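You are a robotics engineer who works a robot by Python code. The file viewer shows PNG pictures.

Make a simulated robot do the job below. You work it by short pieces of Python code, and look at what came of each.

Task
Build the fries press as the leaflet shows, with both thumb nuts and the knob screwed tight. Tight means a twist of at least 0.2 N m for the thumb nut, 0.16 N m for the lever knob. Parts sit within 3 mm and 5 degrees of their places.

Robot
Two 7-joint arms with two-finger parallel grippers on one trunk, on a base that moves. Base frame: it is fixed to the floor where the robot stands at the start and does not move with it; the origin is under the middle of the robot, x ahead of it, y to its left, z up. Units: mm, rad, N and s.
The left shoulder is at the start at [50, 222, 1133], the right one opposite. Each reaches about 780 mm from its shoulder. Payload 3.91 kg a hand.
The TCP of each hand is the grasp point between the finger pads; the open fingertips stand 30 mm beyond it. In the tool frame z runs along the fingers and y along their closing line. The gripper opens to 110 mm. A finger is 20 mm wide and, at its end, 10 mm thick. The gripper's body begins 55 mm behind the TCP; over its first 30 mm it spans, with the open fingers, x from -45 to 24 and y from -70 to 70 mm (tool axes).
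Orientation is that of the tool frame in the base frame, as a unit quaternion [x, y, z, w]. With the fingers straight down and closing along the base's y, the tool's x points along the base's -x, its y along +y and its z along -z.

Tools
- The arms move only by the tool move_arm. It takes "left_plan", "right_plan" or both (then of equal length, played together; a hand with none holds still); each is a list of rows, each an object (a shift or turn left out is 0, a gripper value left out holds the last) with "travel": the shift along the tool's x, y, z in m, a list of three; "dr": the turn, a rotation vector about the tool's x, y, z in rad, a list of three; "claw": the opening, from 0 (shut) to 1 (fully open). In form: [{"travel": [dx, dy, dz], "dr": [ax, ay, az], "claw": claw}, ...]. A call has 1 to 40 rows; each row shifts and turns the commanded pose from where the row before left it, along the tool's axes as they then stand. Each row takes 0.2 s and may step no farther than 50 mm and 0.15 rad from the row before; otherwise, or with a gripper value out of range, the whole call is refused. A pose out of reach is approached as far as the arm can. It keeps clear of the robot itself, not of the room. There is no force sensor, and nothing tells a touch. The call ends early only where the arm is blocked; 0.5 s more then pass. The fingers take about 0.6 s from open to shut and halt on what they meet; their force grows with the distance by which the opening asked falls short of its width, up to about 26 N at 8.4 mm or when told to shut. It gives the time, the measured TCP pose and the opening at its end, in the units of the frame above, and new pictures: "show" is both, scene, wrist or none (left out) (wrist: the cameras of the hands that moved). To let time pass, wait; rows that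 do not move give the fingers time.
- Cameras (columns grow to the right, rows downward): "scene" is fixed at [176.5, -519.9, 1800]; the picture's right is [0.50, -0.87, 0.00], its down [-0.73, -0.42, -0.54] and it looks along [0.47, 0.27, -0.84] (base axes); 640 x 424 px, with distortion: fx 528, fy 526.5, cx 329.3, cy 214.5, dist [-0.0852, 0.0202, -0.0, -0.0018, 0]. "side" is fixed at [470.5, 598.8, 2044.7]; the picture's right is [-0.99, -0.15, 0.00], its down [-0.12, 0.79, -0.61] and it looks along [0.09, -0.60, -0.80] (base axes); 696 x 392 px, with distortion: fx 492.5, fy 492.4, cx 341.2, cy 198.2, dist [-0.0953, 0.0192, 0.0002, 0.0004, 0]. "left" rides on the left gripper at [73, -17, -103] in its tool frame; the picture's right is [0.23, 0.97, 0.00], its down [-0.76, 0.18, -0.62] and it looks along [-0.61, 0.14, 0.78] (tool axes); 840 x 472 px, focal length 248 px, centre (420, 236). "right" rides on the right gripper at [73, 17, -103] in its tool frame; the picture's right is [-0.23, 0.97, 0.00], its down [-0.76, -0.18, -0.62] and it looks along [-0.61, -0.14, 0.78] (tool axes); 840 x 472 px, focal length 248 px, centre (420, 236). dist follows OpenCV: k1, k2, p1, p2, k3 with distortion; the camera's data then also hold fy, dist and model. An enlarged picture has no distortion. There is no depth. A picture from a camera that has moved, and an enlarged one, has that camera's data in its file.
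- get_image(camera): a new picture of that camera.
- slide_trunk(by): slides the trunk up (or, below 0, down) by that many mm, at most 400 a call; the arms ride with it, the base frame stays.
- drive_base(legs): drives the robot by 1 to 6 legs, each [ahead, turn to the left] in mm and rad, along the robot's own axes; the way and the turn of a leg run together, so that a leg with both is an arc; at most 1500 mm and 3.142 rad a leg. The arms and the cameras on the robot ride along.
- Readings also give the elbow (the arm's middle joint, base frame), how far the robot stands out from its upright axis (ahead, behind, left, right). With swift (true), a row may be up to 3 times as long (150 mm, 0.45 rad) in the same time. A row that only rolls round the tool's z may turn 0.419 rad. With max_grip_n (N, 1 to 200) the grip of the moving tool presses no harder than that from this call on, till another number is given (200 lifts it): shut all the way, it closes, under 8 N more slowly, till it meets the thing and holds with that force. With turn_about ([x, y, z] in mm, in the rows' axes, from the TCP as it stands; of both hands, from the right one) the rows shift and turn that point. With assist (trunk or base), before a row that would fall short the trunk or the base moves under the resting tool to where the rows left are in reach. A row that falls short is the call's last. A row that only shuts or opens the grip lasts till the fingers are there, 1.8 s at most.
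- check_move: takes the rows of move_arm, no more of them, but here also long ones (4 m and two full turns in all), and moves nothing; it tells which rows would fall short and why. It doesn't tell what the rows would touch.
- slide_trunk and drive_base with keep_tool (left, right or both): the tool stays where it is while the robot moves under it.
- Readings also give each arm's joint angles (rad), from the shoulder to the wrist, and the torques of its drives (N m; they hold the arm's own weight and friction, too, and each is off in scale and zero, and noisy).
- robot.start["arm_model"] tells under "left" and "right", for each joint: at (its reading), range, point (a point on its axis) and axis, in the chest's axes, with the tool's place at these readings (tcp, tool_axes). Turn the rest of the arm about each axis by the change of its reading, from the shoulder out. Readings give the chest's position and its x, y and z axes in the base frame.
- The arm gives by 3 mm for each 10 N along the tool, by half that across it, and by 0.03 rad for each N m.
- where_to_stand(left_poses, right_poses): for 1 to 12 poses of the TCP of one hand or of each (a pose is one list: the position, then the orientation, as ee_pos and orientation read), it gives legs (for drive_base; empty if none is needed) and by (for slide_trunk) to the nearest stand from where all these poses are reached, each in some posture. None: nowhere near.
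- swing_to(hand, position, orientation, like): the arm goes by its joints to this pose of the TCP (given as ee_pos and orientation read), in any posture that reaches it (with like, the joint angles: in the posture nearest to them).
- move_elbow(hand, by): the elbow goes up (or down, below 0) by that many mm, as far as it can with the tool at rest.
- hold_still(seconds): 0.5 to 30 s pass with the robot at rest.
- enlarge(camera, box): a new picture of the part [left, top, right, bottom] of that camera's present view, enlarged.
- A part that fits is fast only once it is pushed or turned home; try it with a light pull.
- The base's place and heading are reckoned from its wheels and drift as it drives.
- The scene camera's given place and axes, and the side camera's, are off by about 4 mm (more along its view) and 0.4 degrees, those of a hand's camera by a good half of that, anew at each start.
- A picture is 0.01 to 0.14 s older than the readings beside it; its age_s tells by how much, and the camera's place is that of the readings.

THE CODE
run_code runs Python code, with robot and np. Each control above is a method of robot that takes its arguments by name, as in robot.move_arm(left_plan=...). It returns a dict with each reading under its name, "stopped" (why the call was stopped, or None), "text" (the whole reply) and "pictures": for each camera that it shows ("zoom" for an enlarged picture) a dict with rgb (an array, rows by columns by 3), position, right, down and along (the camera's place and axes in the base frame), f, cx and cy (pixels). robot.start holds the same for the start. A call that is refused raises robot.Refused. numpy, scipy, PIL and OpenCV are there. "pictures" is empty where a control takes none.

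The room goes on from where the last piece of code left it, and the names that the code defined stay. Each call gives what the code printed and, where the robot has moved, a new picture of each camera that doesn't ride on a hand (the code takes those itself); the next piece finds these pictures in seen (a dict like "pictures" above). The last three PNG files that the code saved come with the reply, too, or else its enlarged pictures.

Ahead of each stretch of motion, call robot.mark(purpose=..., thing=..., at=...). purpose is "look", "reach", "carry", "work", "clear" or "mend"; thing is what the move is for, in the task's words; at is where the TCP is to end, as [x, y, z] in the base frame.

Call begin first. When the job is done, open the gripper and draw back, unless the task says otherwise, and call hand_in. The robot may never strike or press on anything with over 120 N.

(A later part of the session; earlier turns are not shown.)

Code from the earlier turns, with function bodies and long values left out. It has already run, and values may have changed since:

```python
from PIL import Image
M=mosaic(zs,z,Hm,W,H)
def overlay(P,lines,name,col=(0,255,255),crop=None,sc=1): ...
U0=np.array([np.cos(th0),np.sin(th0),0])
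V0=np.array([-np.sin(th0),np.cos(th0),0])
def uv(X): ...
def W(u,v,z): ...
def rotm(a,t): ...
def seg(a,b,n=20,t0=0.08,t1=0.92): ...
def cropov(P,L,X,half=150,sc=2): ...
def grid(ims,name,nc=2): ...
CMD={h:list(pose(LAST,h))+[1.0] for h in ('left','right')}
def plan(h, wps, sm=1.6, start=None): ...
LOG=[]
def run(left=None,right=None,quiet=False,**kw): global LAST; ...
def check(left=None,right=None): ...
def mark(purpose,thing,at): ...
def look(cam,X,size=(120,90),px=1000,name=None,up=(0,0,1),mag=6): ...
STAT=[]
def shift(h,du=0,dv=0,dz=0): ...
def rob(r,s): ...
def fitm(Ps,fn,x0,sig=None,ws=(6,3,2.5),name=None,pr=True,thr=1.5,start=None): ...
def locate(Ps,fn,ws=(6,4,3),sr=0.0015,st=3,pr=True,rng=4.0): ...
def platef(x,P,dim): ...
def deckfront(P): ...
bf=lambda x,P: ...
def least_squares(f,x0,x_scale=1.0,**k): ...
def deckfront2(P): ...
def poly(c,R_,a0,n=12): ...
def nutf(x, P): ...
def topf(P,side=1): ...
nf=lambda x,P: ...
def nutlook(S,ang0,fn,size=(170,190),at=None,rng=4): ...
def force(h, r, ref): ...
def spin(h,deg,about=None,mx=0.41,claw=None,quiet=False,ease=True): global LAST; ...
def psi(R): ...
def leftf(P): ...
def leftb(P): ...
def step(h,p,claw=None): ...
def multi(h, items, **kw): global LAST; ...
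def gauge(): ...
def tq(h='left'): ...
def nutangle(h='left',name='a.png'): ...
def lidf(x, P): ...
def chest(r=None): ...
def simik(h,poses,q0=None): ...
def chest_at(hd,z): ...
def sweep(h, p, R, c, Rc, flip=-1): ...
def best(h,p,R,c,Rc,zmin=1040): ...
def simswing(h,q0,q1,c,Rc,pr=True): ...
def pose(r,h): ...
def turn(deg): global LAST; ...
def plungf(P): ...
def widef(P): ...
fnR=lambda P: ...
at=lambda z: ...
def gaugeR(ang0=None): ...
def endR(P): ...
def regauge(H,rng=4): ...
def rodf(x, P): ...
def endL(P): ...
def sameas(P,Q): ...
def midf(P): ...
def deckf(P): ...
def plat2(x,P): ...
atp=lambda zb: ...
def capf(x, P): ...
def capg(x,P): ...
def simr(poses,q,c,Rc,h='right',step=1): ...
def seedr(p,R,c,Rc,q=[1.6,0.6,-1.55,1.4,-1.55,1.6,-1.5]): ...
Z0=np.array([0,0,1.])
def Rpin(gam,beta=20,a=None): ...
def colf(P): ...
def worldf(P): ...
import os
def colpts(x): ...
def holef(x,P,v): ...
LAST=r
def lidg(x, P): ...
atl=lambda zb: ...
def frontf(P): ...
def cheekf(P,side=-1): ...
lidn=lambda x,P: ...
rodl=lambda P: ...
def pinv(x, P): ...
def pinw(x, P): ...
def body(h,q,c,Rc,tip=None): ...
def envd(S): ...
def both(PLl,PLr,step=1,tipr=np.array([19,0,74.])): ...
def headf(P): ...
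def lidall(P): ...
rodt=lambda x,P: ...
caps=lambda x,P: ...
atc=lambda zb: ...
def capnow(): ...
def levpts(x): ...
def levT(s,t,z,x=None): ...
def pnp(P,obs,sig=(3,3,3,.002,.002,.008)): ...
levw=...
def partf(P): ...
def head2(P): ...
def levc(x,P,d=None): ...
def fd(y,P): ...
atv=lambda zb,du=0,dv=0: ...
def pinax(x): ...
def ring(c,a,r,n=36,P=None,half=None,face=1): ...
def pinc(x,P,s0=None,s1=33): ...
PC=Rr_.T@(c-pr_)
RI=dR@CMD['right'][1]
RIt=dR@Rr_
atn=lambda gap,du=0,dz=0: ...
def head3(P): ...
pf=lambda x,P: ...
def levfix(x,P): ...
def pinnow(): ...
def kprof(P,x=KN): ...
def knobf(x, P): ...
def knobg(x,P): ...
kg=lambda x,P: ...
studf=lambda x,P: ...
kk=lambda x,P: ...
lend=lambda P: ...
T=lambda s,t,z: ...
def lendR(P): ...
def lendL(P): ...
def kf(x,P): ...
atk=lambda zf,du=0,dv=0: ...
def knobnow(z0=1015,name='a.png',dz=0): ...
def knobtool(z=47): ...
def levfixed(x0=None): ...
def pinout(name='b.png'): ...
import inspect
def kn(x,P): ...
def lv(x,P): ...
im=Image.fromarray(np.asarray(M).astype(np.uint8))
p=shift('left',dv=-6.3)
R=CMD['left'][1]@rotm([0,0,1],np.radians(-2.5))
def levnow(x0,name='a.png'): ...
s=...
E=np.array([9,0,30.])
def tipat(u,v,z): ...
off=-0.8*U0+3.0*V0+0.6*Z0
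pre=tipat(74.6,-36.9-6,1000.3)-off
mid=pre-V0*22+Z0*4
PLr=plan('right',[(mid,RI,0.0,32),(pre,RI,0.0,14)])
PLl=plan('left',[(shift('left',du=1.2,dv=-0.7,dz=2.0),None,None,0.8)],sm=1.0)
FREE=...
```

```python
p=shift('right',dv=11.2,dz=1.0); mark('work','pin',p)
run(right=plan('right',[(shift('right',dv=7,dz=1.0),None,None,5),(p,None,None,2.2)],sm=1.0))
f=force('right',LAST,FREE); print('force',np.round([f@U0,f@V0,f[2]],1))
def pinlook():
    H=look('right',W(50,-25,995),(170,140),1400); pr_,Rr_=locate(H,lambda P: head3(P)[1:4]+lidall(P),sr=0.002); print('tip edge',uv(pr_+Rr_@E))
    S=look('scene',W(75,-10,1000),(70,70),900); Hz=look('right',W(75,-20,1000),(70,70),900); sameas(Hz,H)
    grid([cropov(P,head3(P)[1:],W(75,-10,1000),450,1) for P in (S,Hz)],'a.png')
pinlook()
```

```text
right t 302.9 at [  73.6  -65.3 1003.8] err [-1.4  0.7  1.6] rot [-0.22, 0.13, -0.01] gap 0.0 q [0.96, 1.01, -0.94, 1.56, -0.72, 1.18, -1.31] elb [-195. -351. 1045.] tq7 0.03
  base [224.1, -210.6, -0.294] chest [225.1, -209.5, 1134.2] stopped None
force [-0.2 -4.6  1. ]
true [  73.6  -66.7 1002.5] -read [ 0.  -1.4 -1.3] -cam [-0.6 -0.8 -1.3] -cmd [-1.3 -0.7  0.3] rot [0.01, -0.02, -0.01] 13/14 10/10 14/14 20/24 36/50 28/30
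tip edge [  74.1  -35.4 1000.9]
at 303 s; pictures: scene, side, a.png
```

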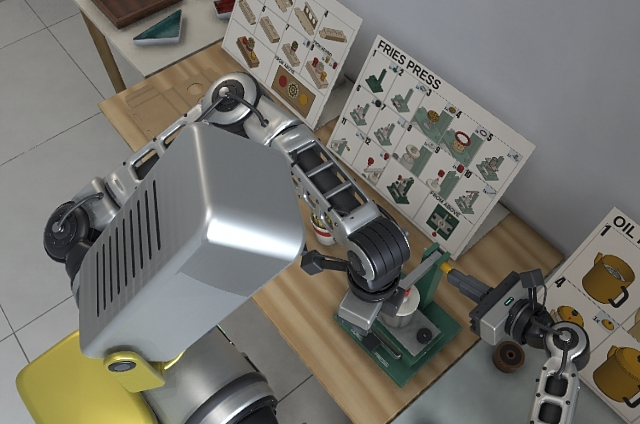

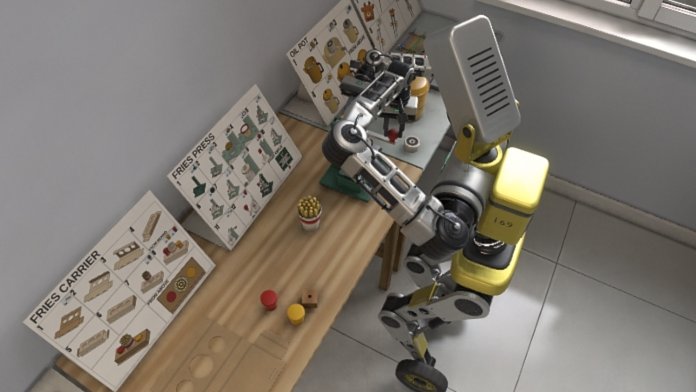

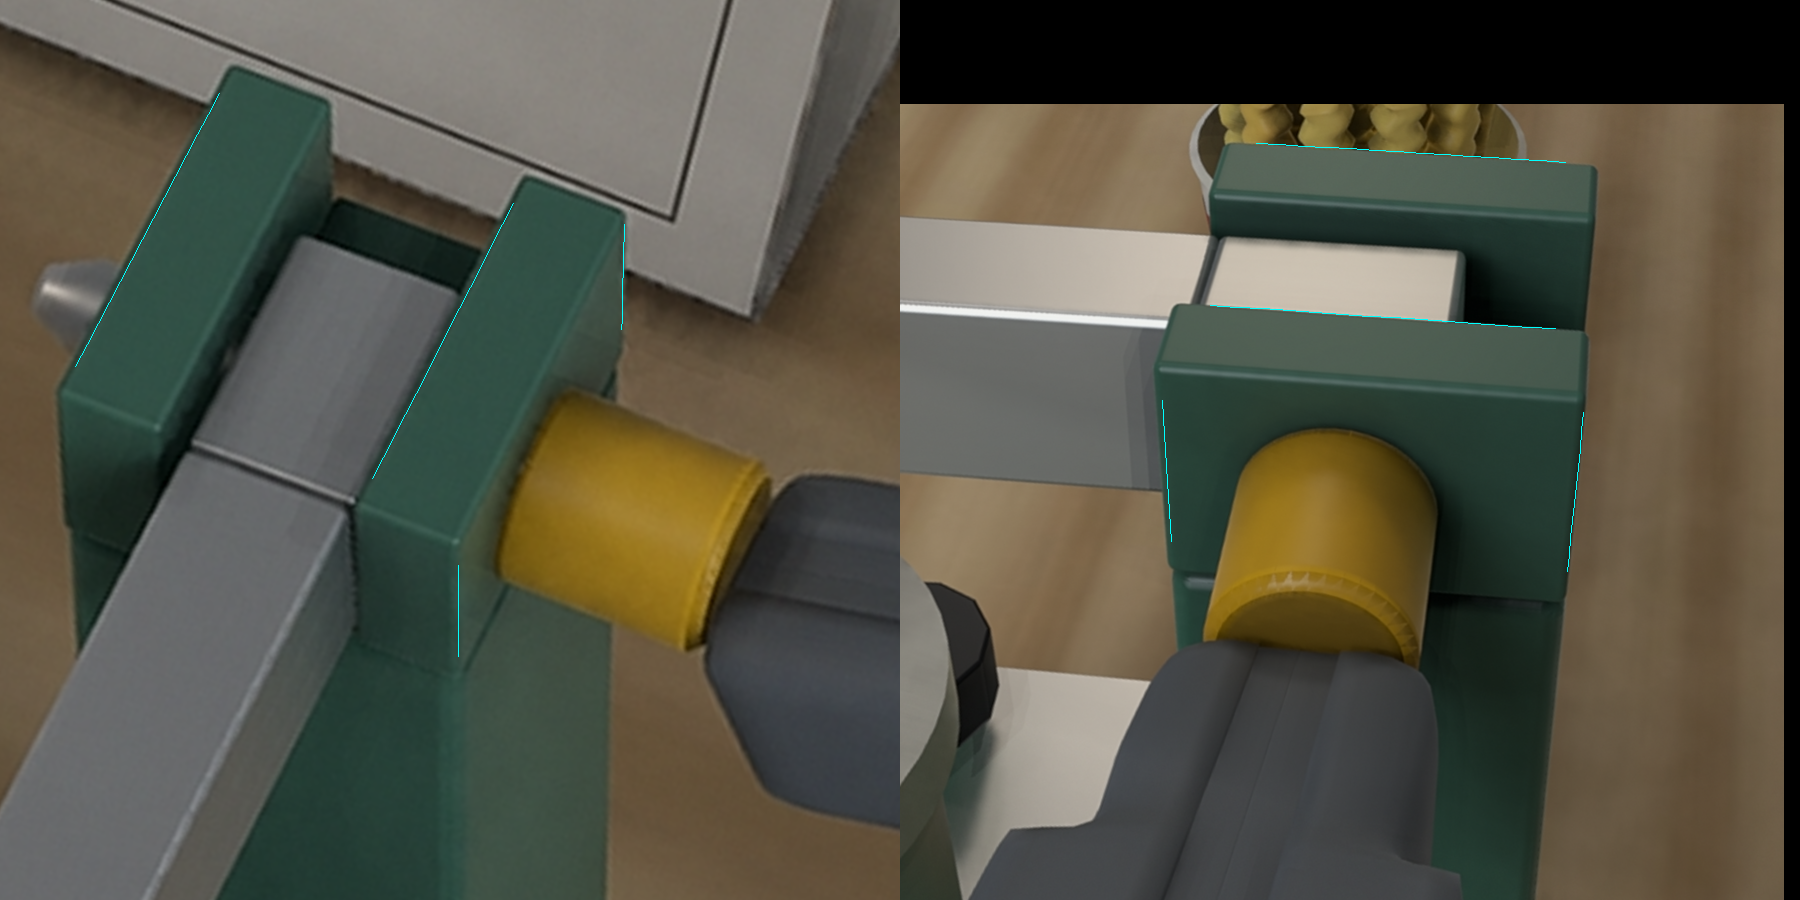

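```python
Dz=look('side',W(-100,0,1020),(70,60),900)
Rw=look('right',W(-10,0,1000),(240,140),1700); locate(Rw,lambda P: head3(P)[1:4]+lidall(P),sr=0.002)
xx=fitm([Rw],kn,[-100.3,0,1008],[1.0,5,1.0],ws=(14,8,4,3),name='knob right')
xd=fitm([Dz],kn,[-100.6,0,1007.8],[1.0,5,0.7],ws=(14,8,4,3),name='knob side')
S2=look('scene',W(40,0,1005),(130,130),900)
xl=fitm([Rw,S2,Dz],lv,[83.3,-0.8,1009.8,-0.2,-0.6],[2,2,2,2,1],ws=(12,8,4,3),name='lever'); print('stud base',uv(levw(xl,184.3,0,0)),'at hole',uv(levw(xl,8.5,0,-8.6)))
overlay(Rw,lv(xl,Rw)+kn(xx,Rw),'a.png'); xk=knobtool(46); print(xk)
```

```text
true [  73.9  -66.9 1002.7] -read [ 0.3 -1.6 -1.1] -cam [-0.4 -1.  -1.2] -cmd [-1.1 -0.9  0.5] rot [0.05, 0.02, -0.03] 14/14 6/10 14/14 23/24 45/50 29/30
knob right [-100.75, 0.44, 1008.11] 9/10 10/10 18/20
knob side [-100.74, -0.74, 1007.79] 10/10 10/10 19/20
lever [83.4, -0.53, 1009.34, -0.12, -0.29] 39/40 20/20 5/8 8/20 0/8 26/30 30/30 8/8 1/10 20/20 10/10
stud base [-100.9   -0.2 1008.4] at hole [  74.9   -0.5 1000.7]
knob foot minus TCP (u,v,z) [-0.31, 0.76, -46.02]
[ -98.9   -5.2 1009.2]
at 303 s; pictures: a.png, b.png
```

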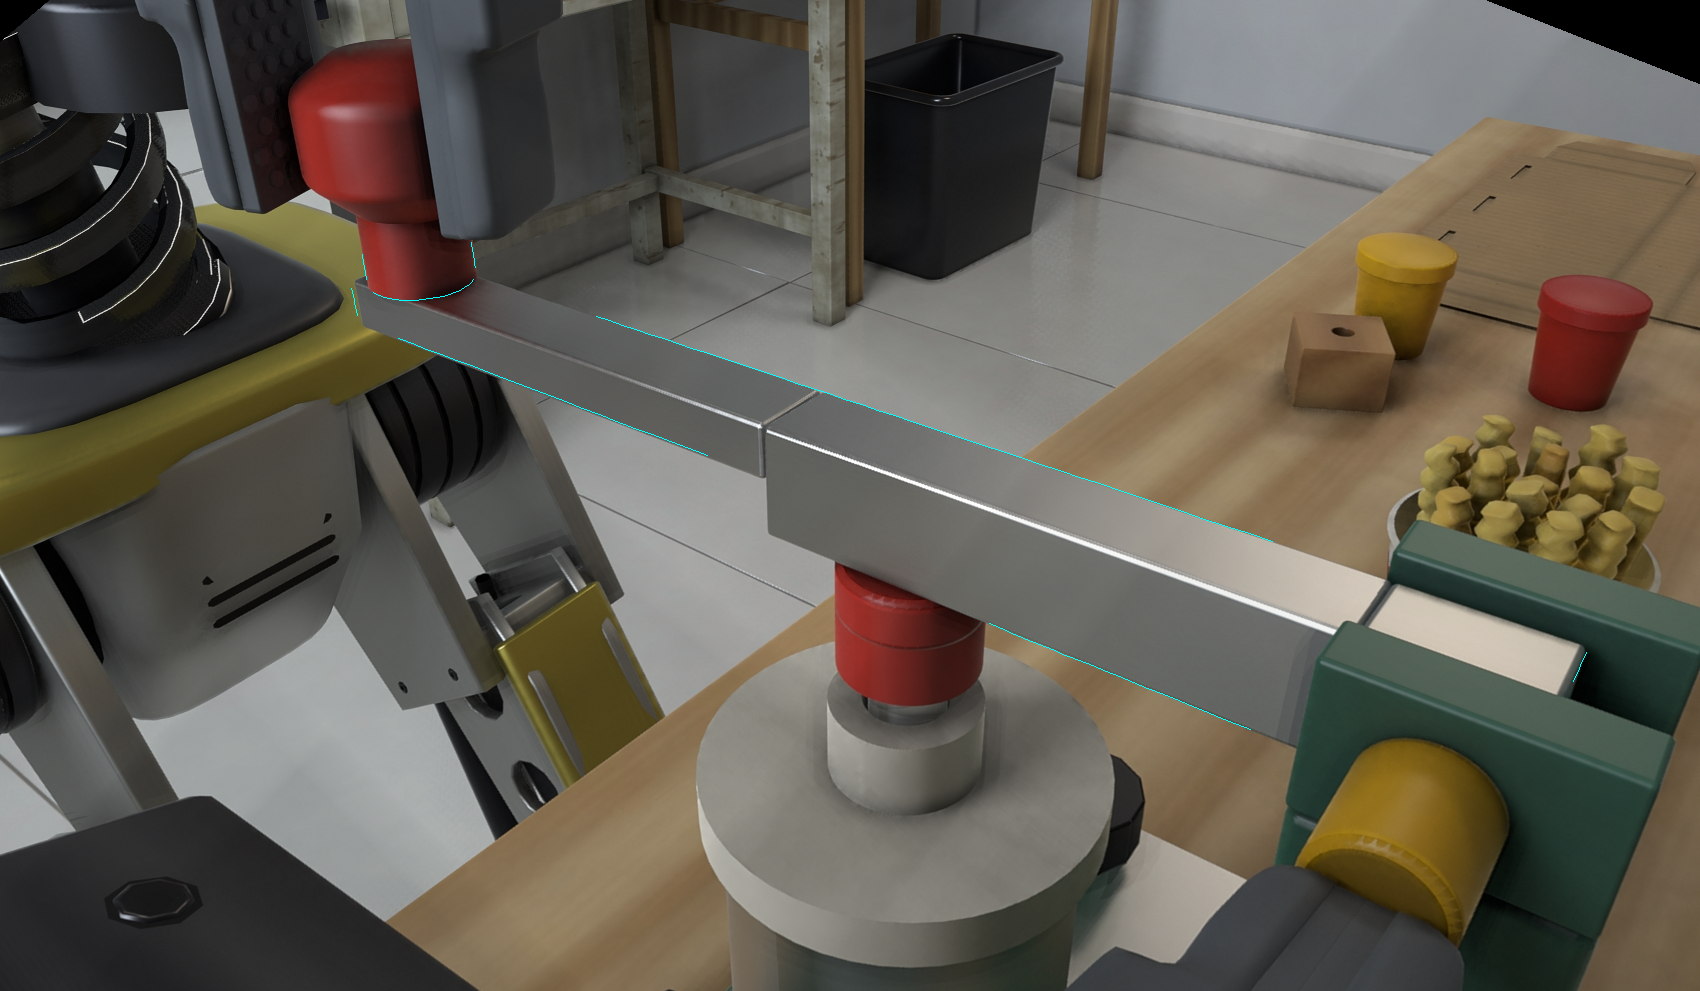

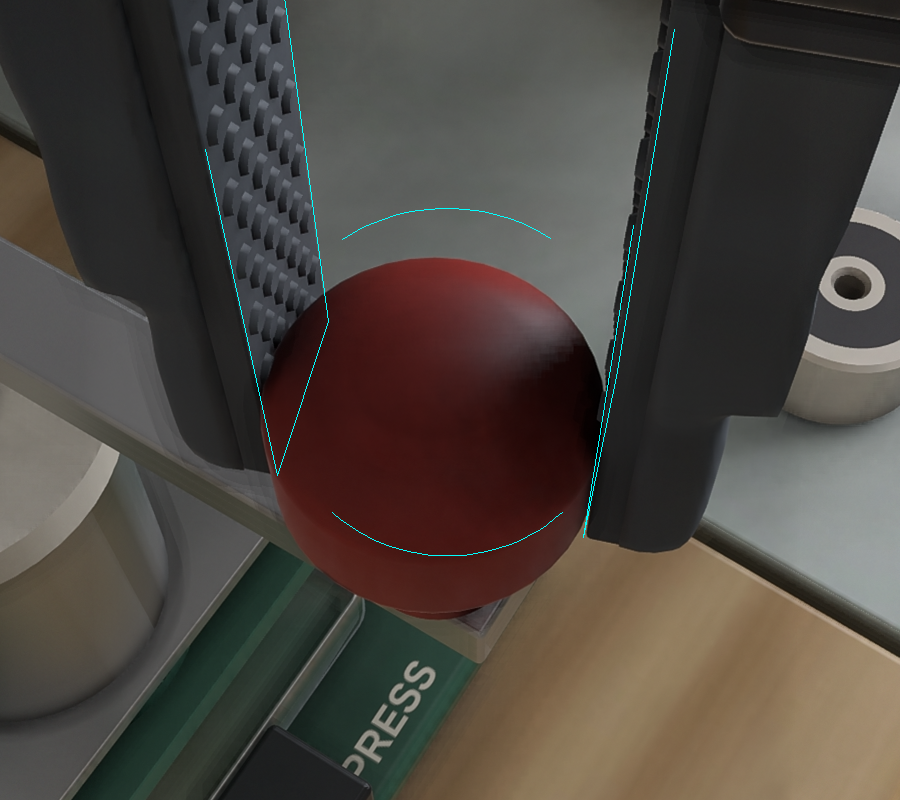

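```python
pl=W(-100,150,1125); prr=W(72,-175,1040)
Rl=CMD['left'][1]
PLl=[(CMD['left'][0],Rl,0.34),(CMD['left'][0],Rl,0.5),(CMD['left'][0],Rl,0.55)]
PLl+=plan('left',[(shift('left',dz=42),None,0.7,22),(W(-100,30,1120),None,0.9,32),(pl,None,1.0,38)],start=PLl[-1])
PLr=[(CMD['right'][0],RI,0.0)]*2+plan('right',[(shift('right',dv=-18),None,0.0,12),(prr,None,1.0,28)])
both(PLl,PLr,2,tipr=np.array([0,0,30.]))
if check(left=PLl,right=PLr):
    mark('clear','lever knob',pl); run(left=PLl,right=PLr)
    xl5=levnow([83.3,-0.5,1009.6,-0.1,-0.6]); x=pinout()
```

```text
0 L [ -98.   -7. 1056.] [2.0, -0.1, -1.6, 1.6, 2.0, -1.5, 0.4] 0 ('barrel', 56) R [  75.  -66. 1002.] [1.0, 1.0, -0.9, 1.6, -0.7, 1.2, -1.3] 0 ('col', 8) gap 128
2 L [ -98.   -7. 1056.] [2.0, -0.1, -1.6, 1.6, 2.0, -1.5, 0.4] 0 ('barrel', 56) R [  75.  -70. 1002.] [1.0, 1.0, -0.9, 1.5, -0.7, 1.2, -1.3] 0 ('col', 12) gap 130
4 L [ -98.   -7. 1079.] [2.0, -0.1, -1.5, 1.6, 2.0, -1.6, 0.4] 0 ('barrel', 71) R [  74.  -98. 1008.] [1.0, 1.1, -0.9, 1.5, -0.7, 1.3, -1.4] 0 ('pot', 33) gap 139
6 L [ -99.   17. 1112.] [2.1, -0.0, -1.5, 1.6, 2.1, -1.6, 0.4] 0 ('barrel', 98) R [  73. -146. 1028.] [1.0, 1.1, -0.9, 1.4, -0.6, 1.4, -1.4] 0 ('pot', 48) gap 153
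8 L [-100.   78. 1122.] [2.1, 0.2, -1.5, 1.8, 2.1, -1.6, 0.4] 0 ('barrel', 114) R [  72. -175. 1040.] [1.0, 1.1, -0.9, 1.3, -0.6, 1.5, -1.4] 0 ('pot', 50) gap 188
10 L [-100.  139. 1125.] [2.1, 0.4, -1.4, 1.9, 2.1, -1.7, 0.4] 0 ('barrel', 146) R [  72. -175. 1040.] [1.0, 1.1, -0.9, 1.3, -0.6, 1.5, -1.4] 0 ('pot', 50) gap 231
11 L [-100.  150. 1125.] [2.1, 0.4, -1.4, 2.0, 2.1, -1.7, 0.4] 0 ('barrel', 153) R [  72. -175. 1040.] [1.0, 1.1, -0.9, 1.3, -0.6, 1.5, -1.4] 0 ('pot', 50) gap 239
12 rows: every row is in reach
left t 306.1 at [ -99.   149.9 1126.5] err [ 1.  -0.1  1.5] rot [-0.16, -0.0, -0.31] gap 110.1 q [2.06, 0.4, -1.43, 1.96, 2.12, -1.69, 0.36] elb [-105.  435. 1266.] tq7 0.01
right t 306.1 at [  70.2 -172.8 1040.5] err [-1.8  2.2  0.5] rot [-0.11, 0.1, -0.13] gap 109.8 q [1.03, 1.14, -0.89, 1.35, -0.61, 1.47, -1.4] elb [-219. -371. 1076.] tq7 -0.04
  base [224.1, -210.6, -0.294] chest [225.1, -209.4, 1134.3] stopped None
true [  70.  -173.4 1040.1] -read [-0.2 -0.5 -0.4] -cam [ 0.3 -0.8 -0.3] -cmd [-2.   1.6  0.1] rot [0.02, -0.04, -0.01] 12/14 10/10 14/14 22/24 35/50 17/30
knob right [-100.53, 0.07, 1007.15] 10/10 10/10 17/20
knob side [-100.89, -1.22, 1007.17] 2/10 6/10 16/20
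lever [82.96, -0.64, 1009.53, -0.03, -0.61] 40/40 16/20 7/8 0/20 0/8 27/30 30/30 8/8 2/10 12/20 1/10
stud base [-101.3   -0.5 1007.6] at hole [  74.5   -0.6 1000.8]
pin head gap 0.15 [74.61, -16.9, 999.93, 0.22, 2.27] score 80
at 306 s; pictures: scene, side, a.png, c.png, b.png
```

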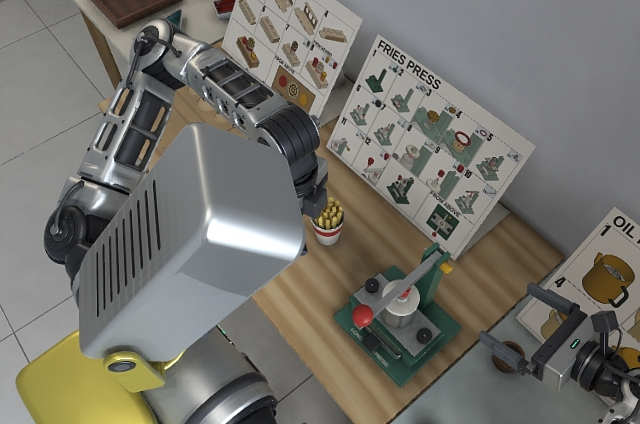

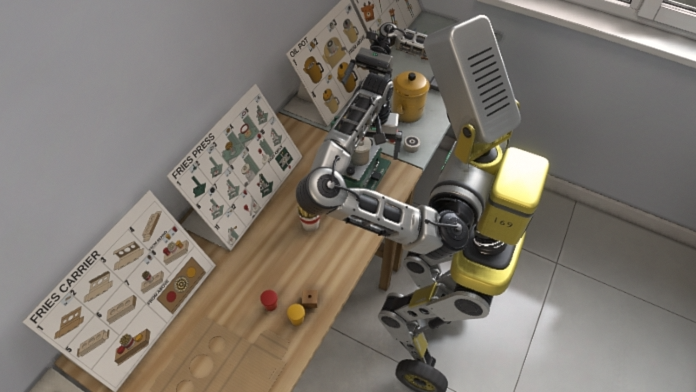

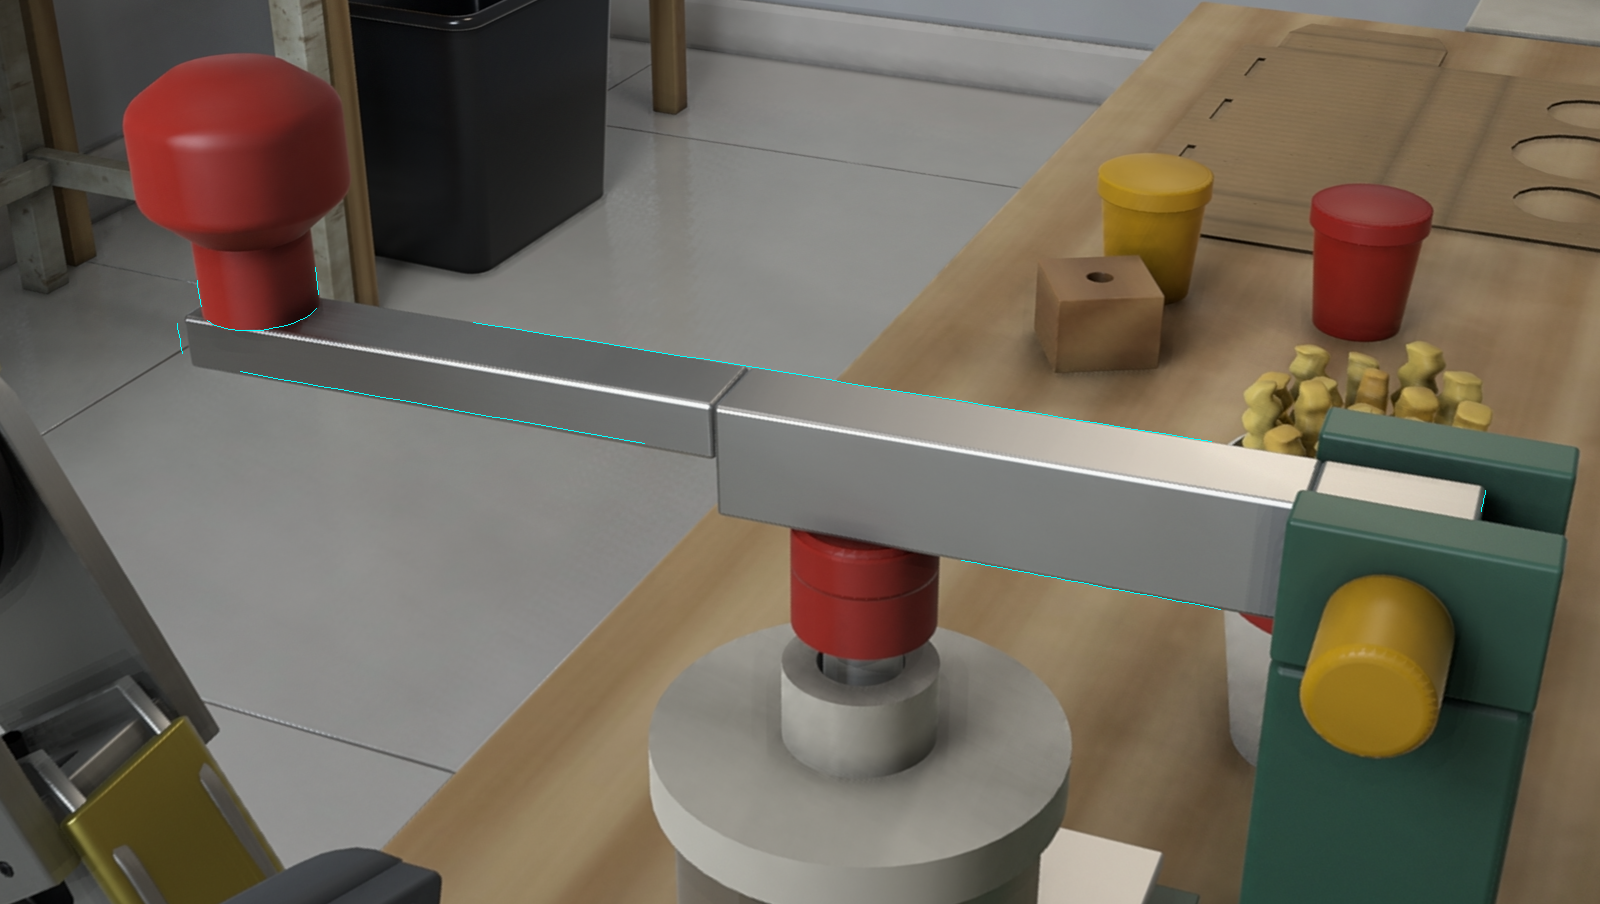

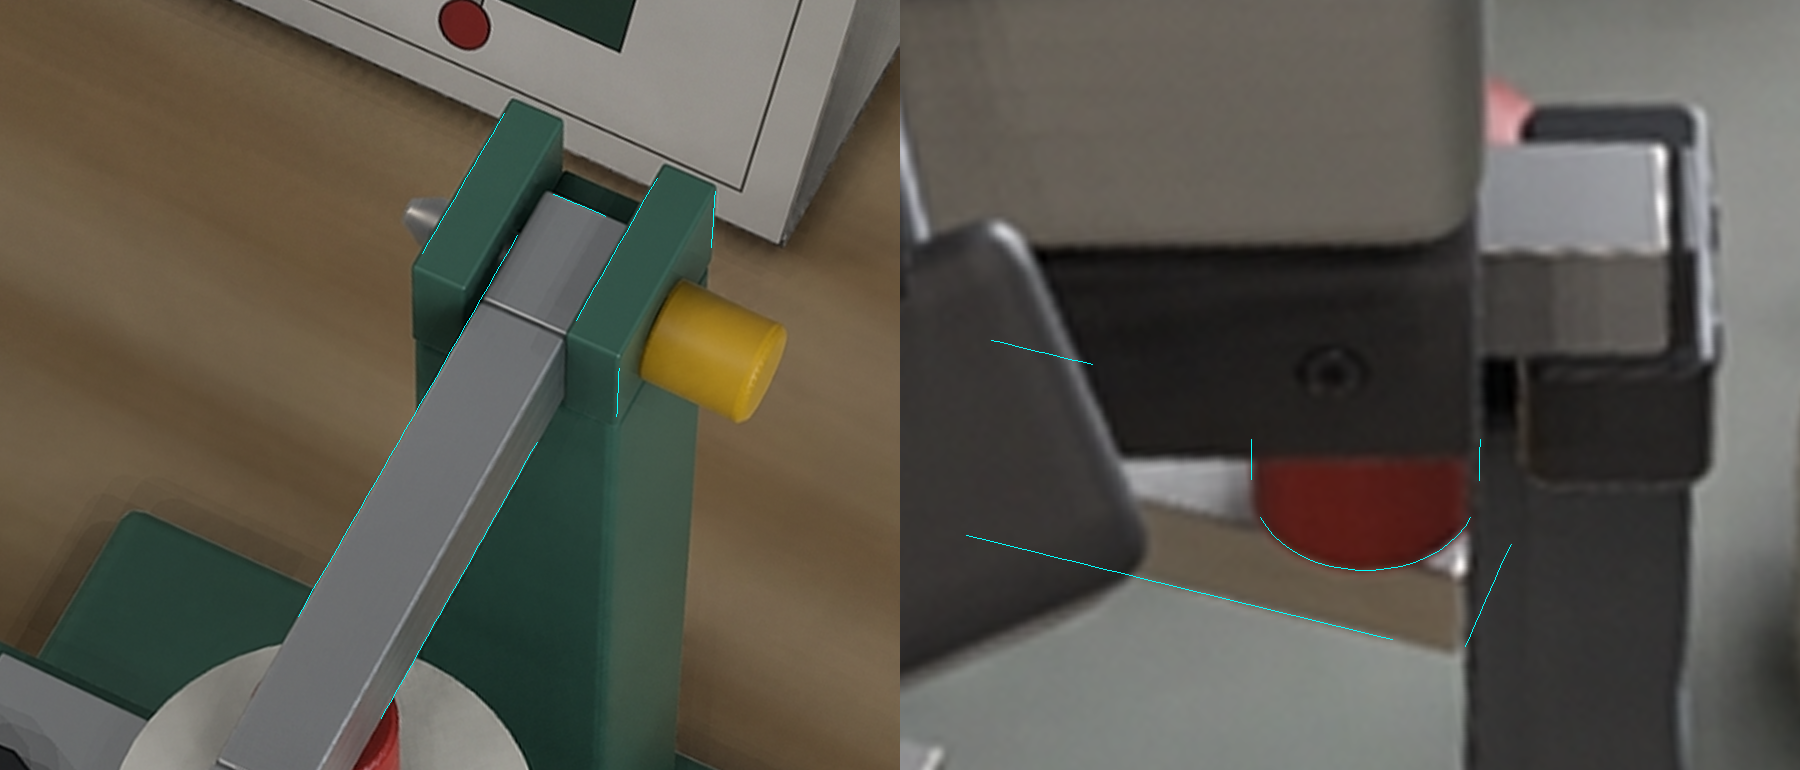

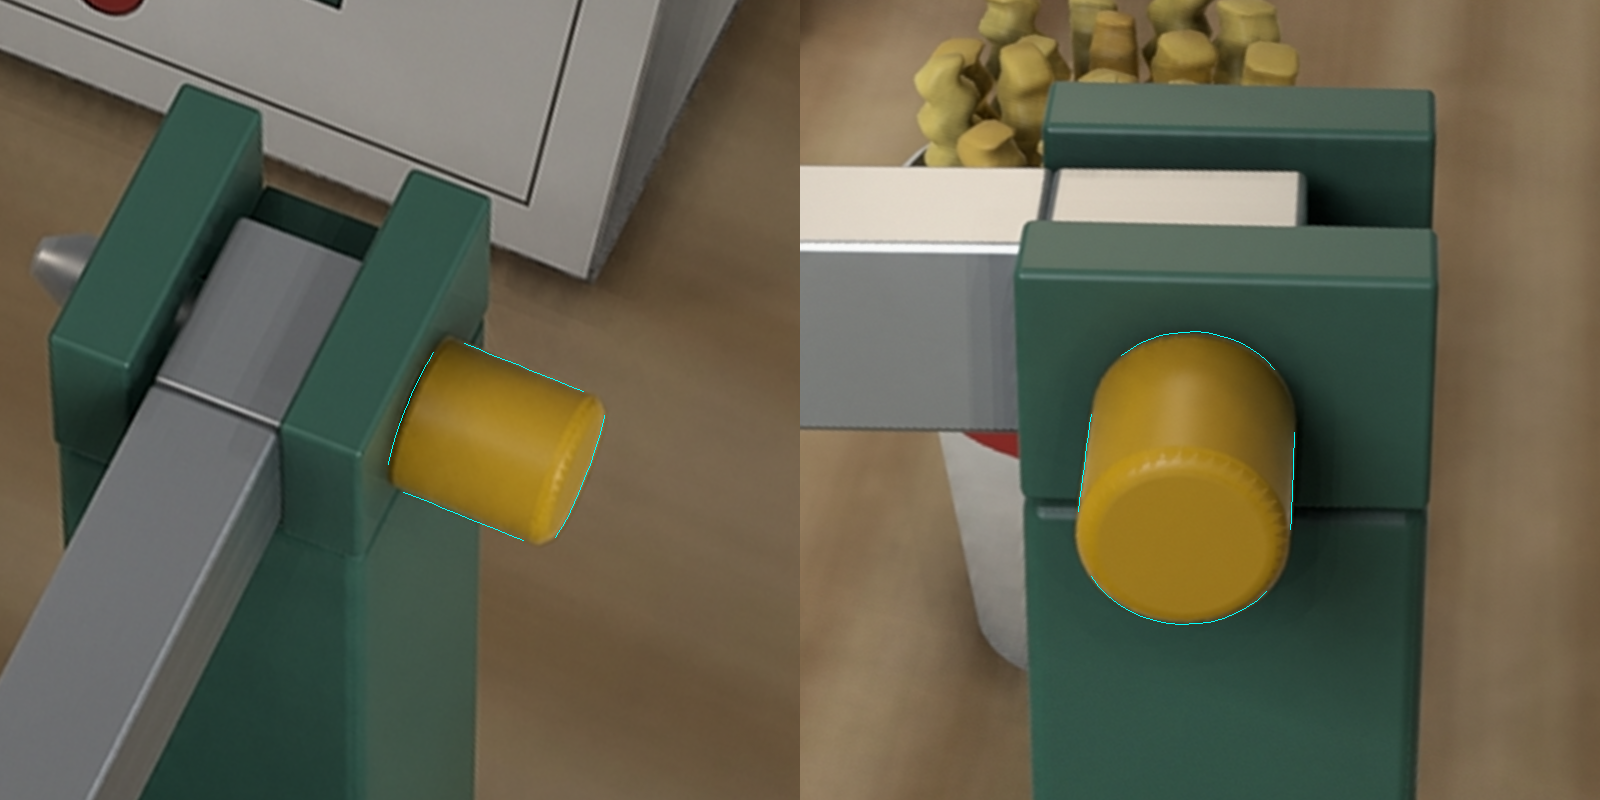

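```python
S=look('scene',W(-10,0,920),(330,330),1400); Image.fromarray(S['rgb']).save('a.png')
L=look('left',W(-10,0,920),(330,330),1400); Image.fromarray(L['rgb']).save('b.png')
now={c:robot.get_image(camera=c)['pictures'][c]['rgb'] for c in ('scene','side')}
st={c:robot.start['pictures'][c]['rgb'] for c in ('scene','side')}
up=lambda a,w: np.array(Image.fromarray(a).resize((w,int(a.shape[0]*w/a.shape[1])),Image.LANCZOS))
Image.fromarray(np.vstack([np.hstack([up(st[c],960),up(now[c],960)]) for c in ('scene','side')])).save('c.png')
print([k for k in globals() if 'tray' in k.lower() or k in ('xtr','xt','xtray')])
```

```text
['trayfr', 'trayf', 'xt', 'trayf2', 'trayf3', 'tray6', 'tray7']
at 306 s; pictures: a.png, b.png, c.png
```

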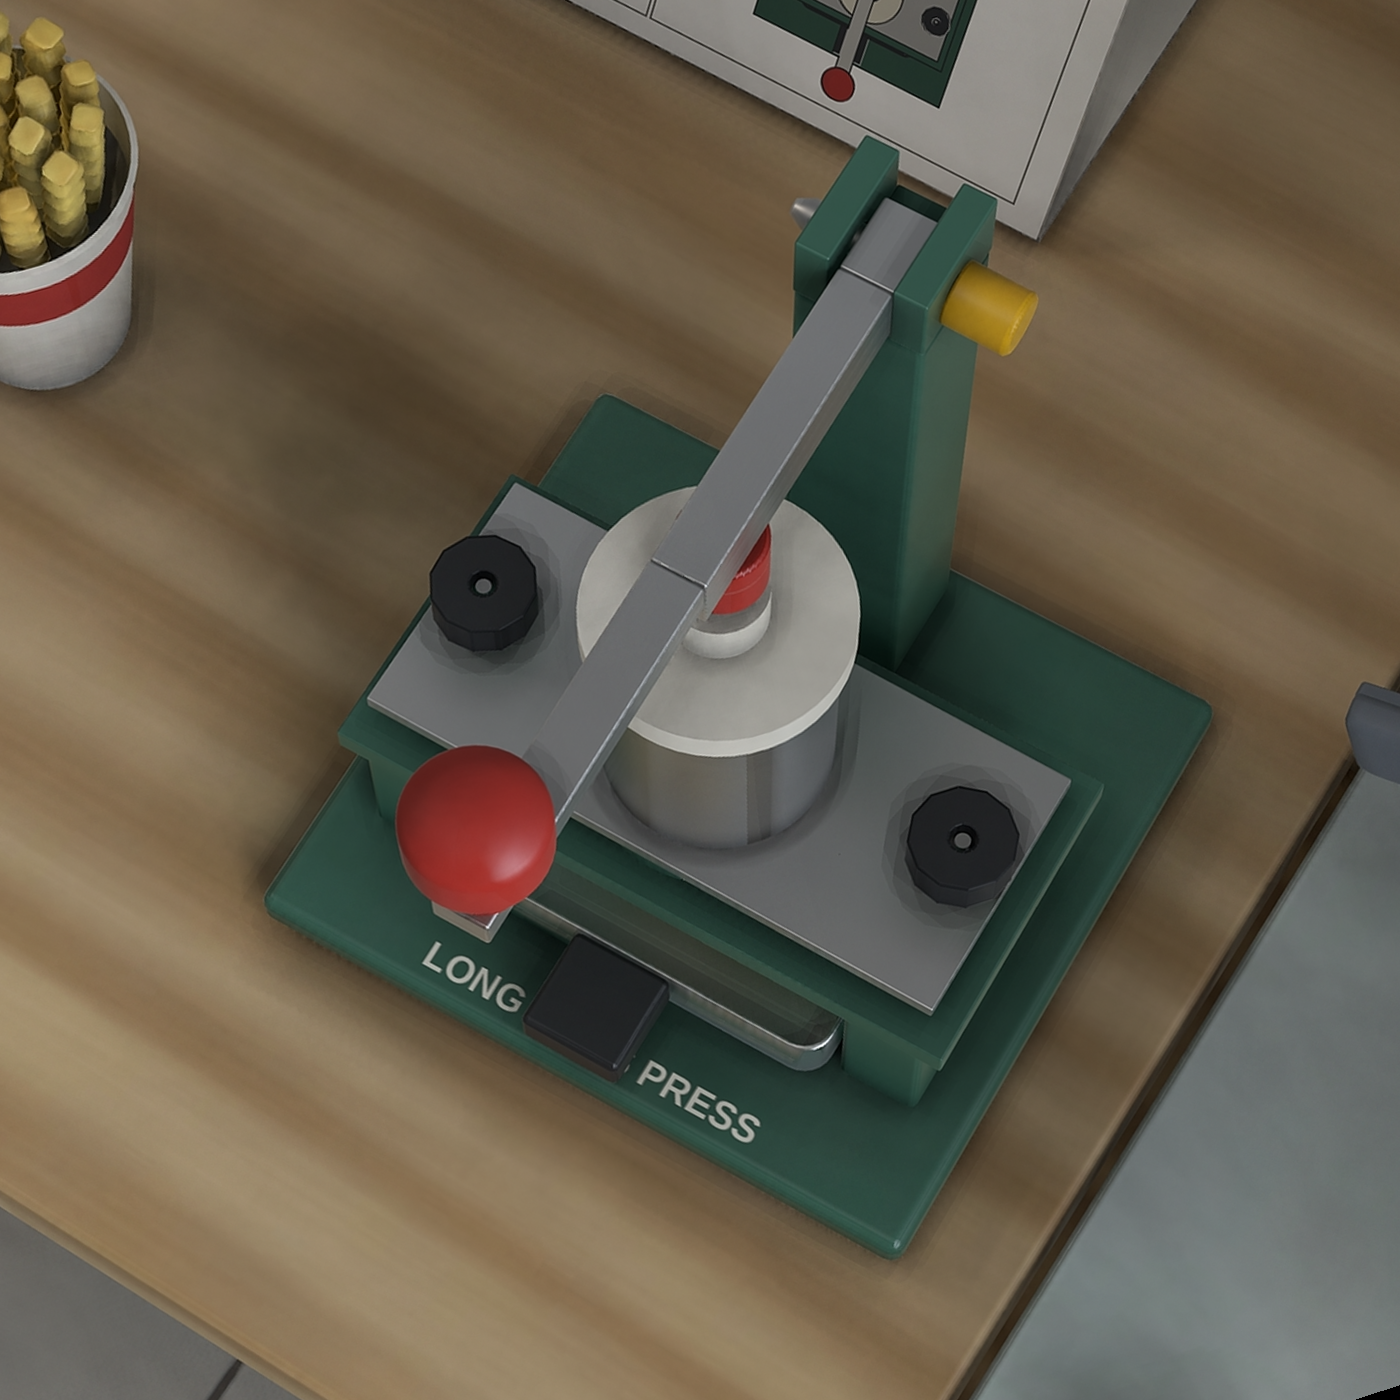

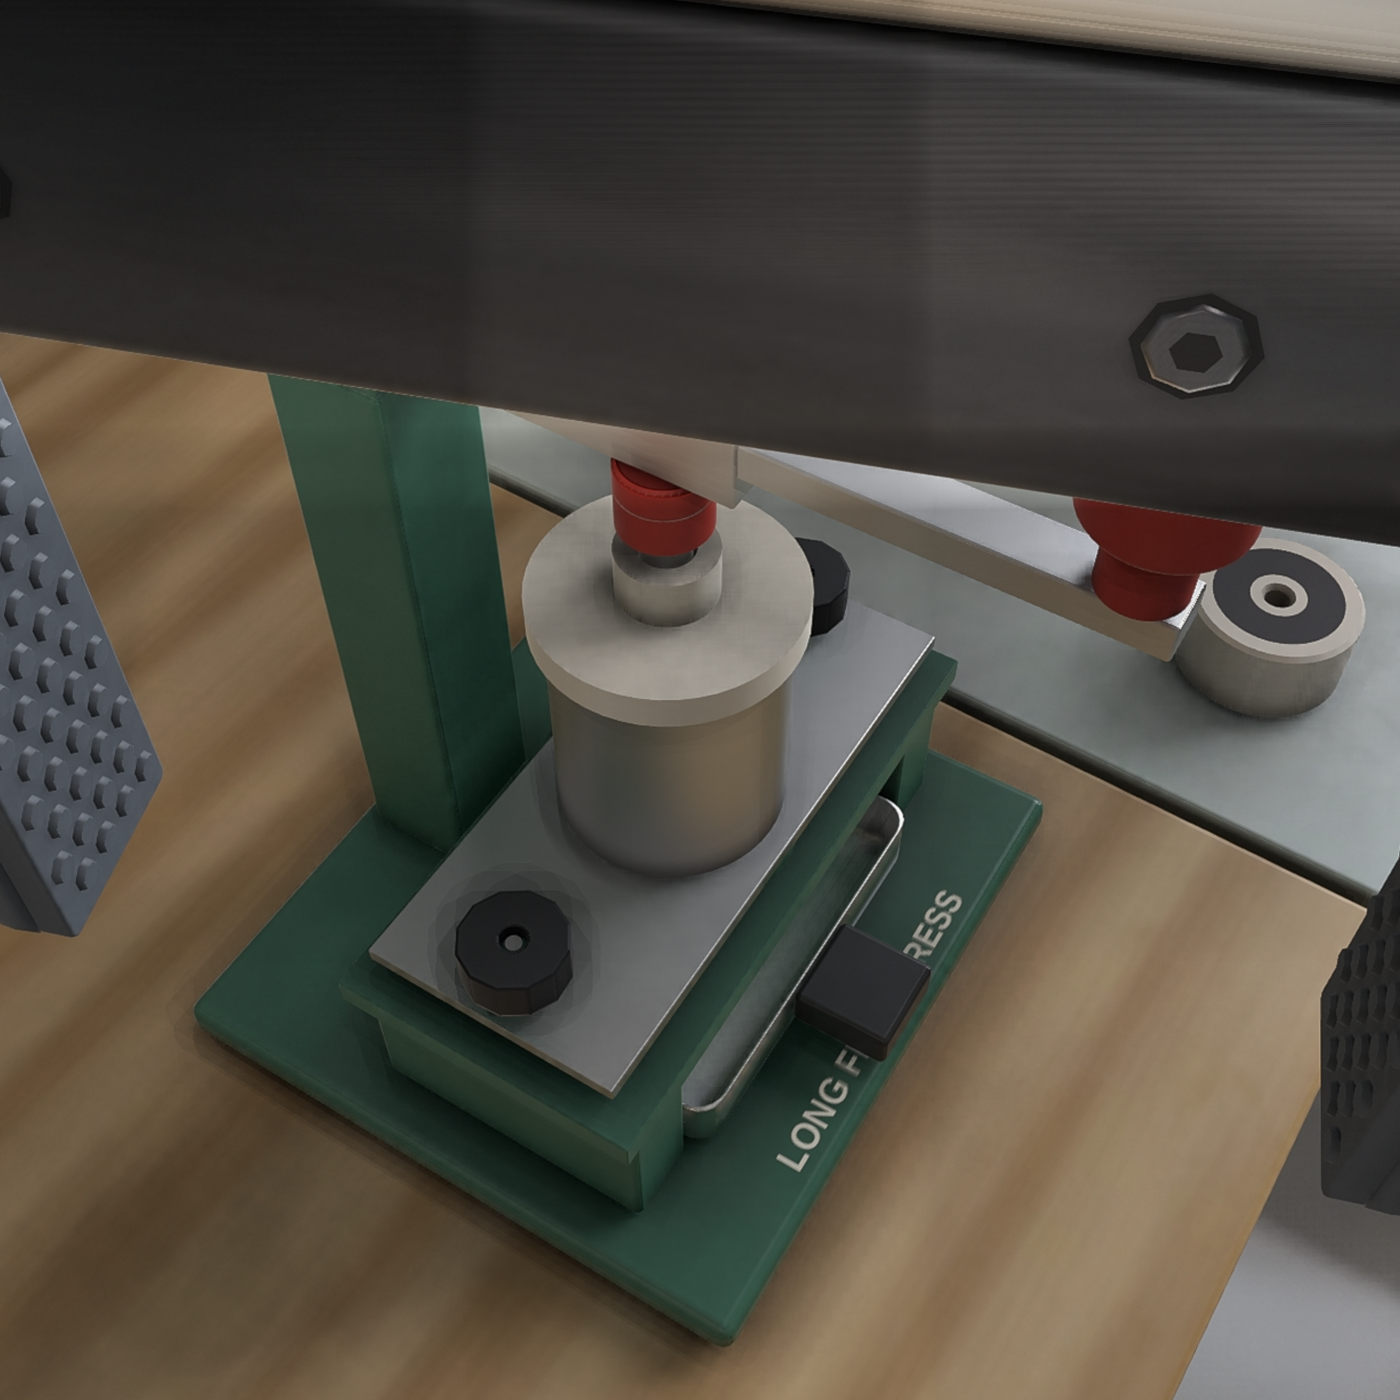

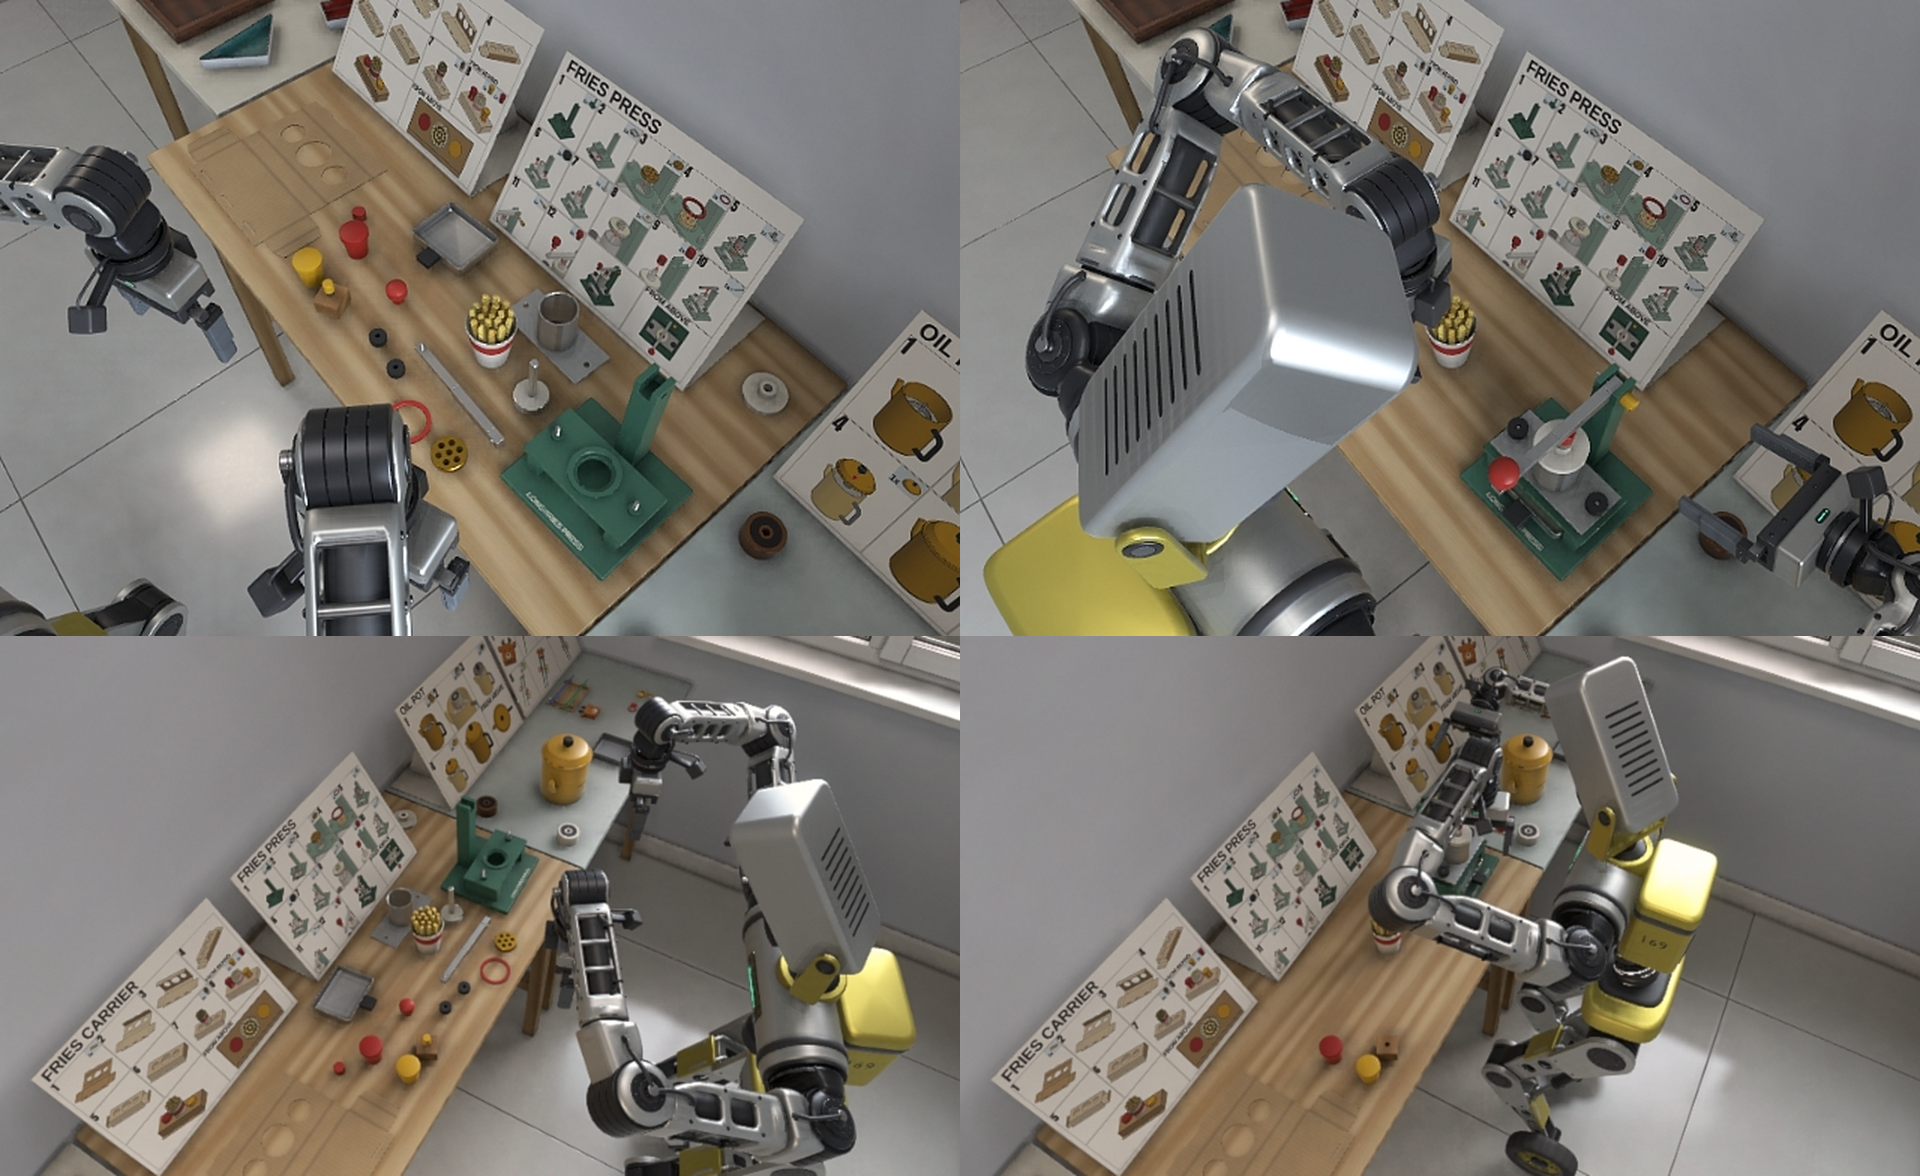

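```python
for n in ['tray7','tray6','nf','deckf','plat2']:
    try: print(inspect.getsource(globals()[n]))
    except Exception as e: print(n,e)
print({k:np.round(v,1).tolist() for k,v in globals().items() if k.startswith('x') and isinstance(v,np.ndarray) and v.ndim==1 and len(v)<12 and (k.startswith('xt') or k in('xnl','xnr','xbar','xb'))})
im=Image.fromarray(np.asarray(M).astype(np.uint8)).crop((1330,940,1670,1290)).resize((1020,1050),Image.LANCZOS); im.save('a.png')
```

```text
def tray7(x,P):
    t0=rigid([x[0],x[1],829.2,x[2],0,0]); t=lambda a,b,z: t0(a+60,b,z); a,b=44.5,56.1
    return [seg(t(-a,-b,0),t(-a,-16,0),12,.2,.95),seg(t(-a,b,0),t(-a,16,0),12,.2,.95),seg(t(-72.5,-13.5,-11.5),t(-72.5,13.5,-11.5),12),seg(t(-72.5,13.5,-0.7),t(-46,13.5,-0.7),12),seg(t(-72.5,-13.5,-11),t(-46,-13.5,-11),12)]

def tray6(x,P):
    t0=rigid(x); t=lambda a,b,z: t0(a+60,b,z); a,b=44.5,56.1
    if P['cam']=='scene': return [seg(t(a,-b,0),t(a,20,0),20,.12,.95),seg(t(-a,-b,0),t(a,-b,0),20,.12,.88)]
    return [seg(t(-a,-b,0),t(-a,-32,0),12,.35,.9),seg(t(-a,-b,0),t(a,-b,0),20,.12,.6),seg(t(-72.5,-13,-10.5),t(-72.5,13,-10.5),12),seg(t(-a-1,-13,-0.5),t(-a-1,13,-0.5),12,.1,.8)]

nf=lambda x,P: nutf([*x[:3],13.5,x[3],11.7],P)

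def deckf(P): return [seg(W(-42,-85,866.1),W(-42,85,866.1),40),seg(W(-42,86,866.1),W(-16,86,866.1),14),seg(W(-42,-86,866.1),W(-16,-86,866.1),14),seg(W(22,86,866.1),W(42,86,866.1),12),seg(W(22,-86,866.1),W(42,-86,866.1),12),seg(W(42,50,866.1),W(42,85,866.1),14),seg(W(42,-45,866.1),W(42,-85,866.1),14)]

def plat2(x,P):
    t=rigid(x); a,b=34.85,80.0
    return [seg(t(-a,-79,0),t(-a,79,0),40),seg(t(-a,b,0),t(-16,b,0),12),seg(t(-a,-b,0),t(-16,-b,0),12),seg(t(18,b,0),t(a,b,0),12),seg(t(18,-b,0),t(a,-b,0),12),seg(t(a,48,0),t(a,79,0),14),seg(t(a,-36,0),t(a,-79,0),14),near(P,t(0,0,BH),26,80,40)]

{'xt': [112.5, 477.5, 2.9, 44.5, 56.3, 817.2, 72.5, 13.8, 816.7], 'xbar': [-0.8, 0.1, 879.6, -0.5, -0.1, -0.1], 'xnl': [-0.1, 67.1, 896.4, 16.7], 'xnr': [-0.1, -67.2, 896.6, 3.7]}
at 306 s; pictures: a.png
```

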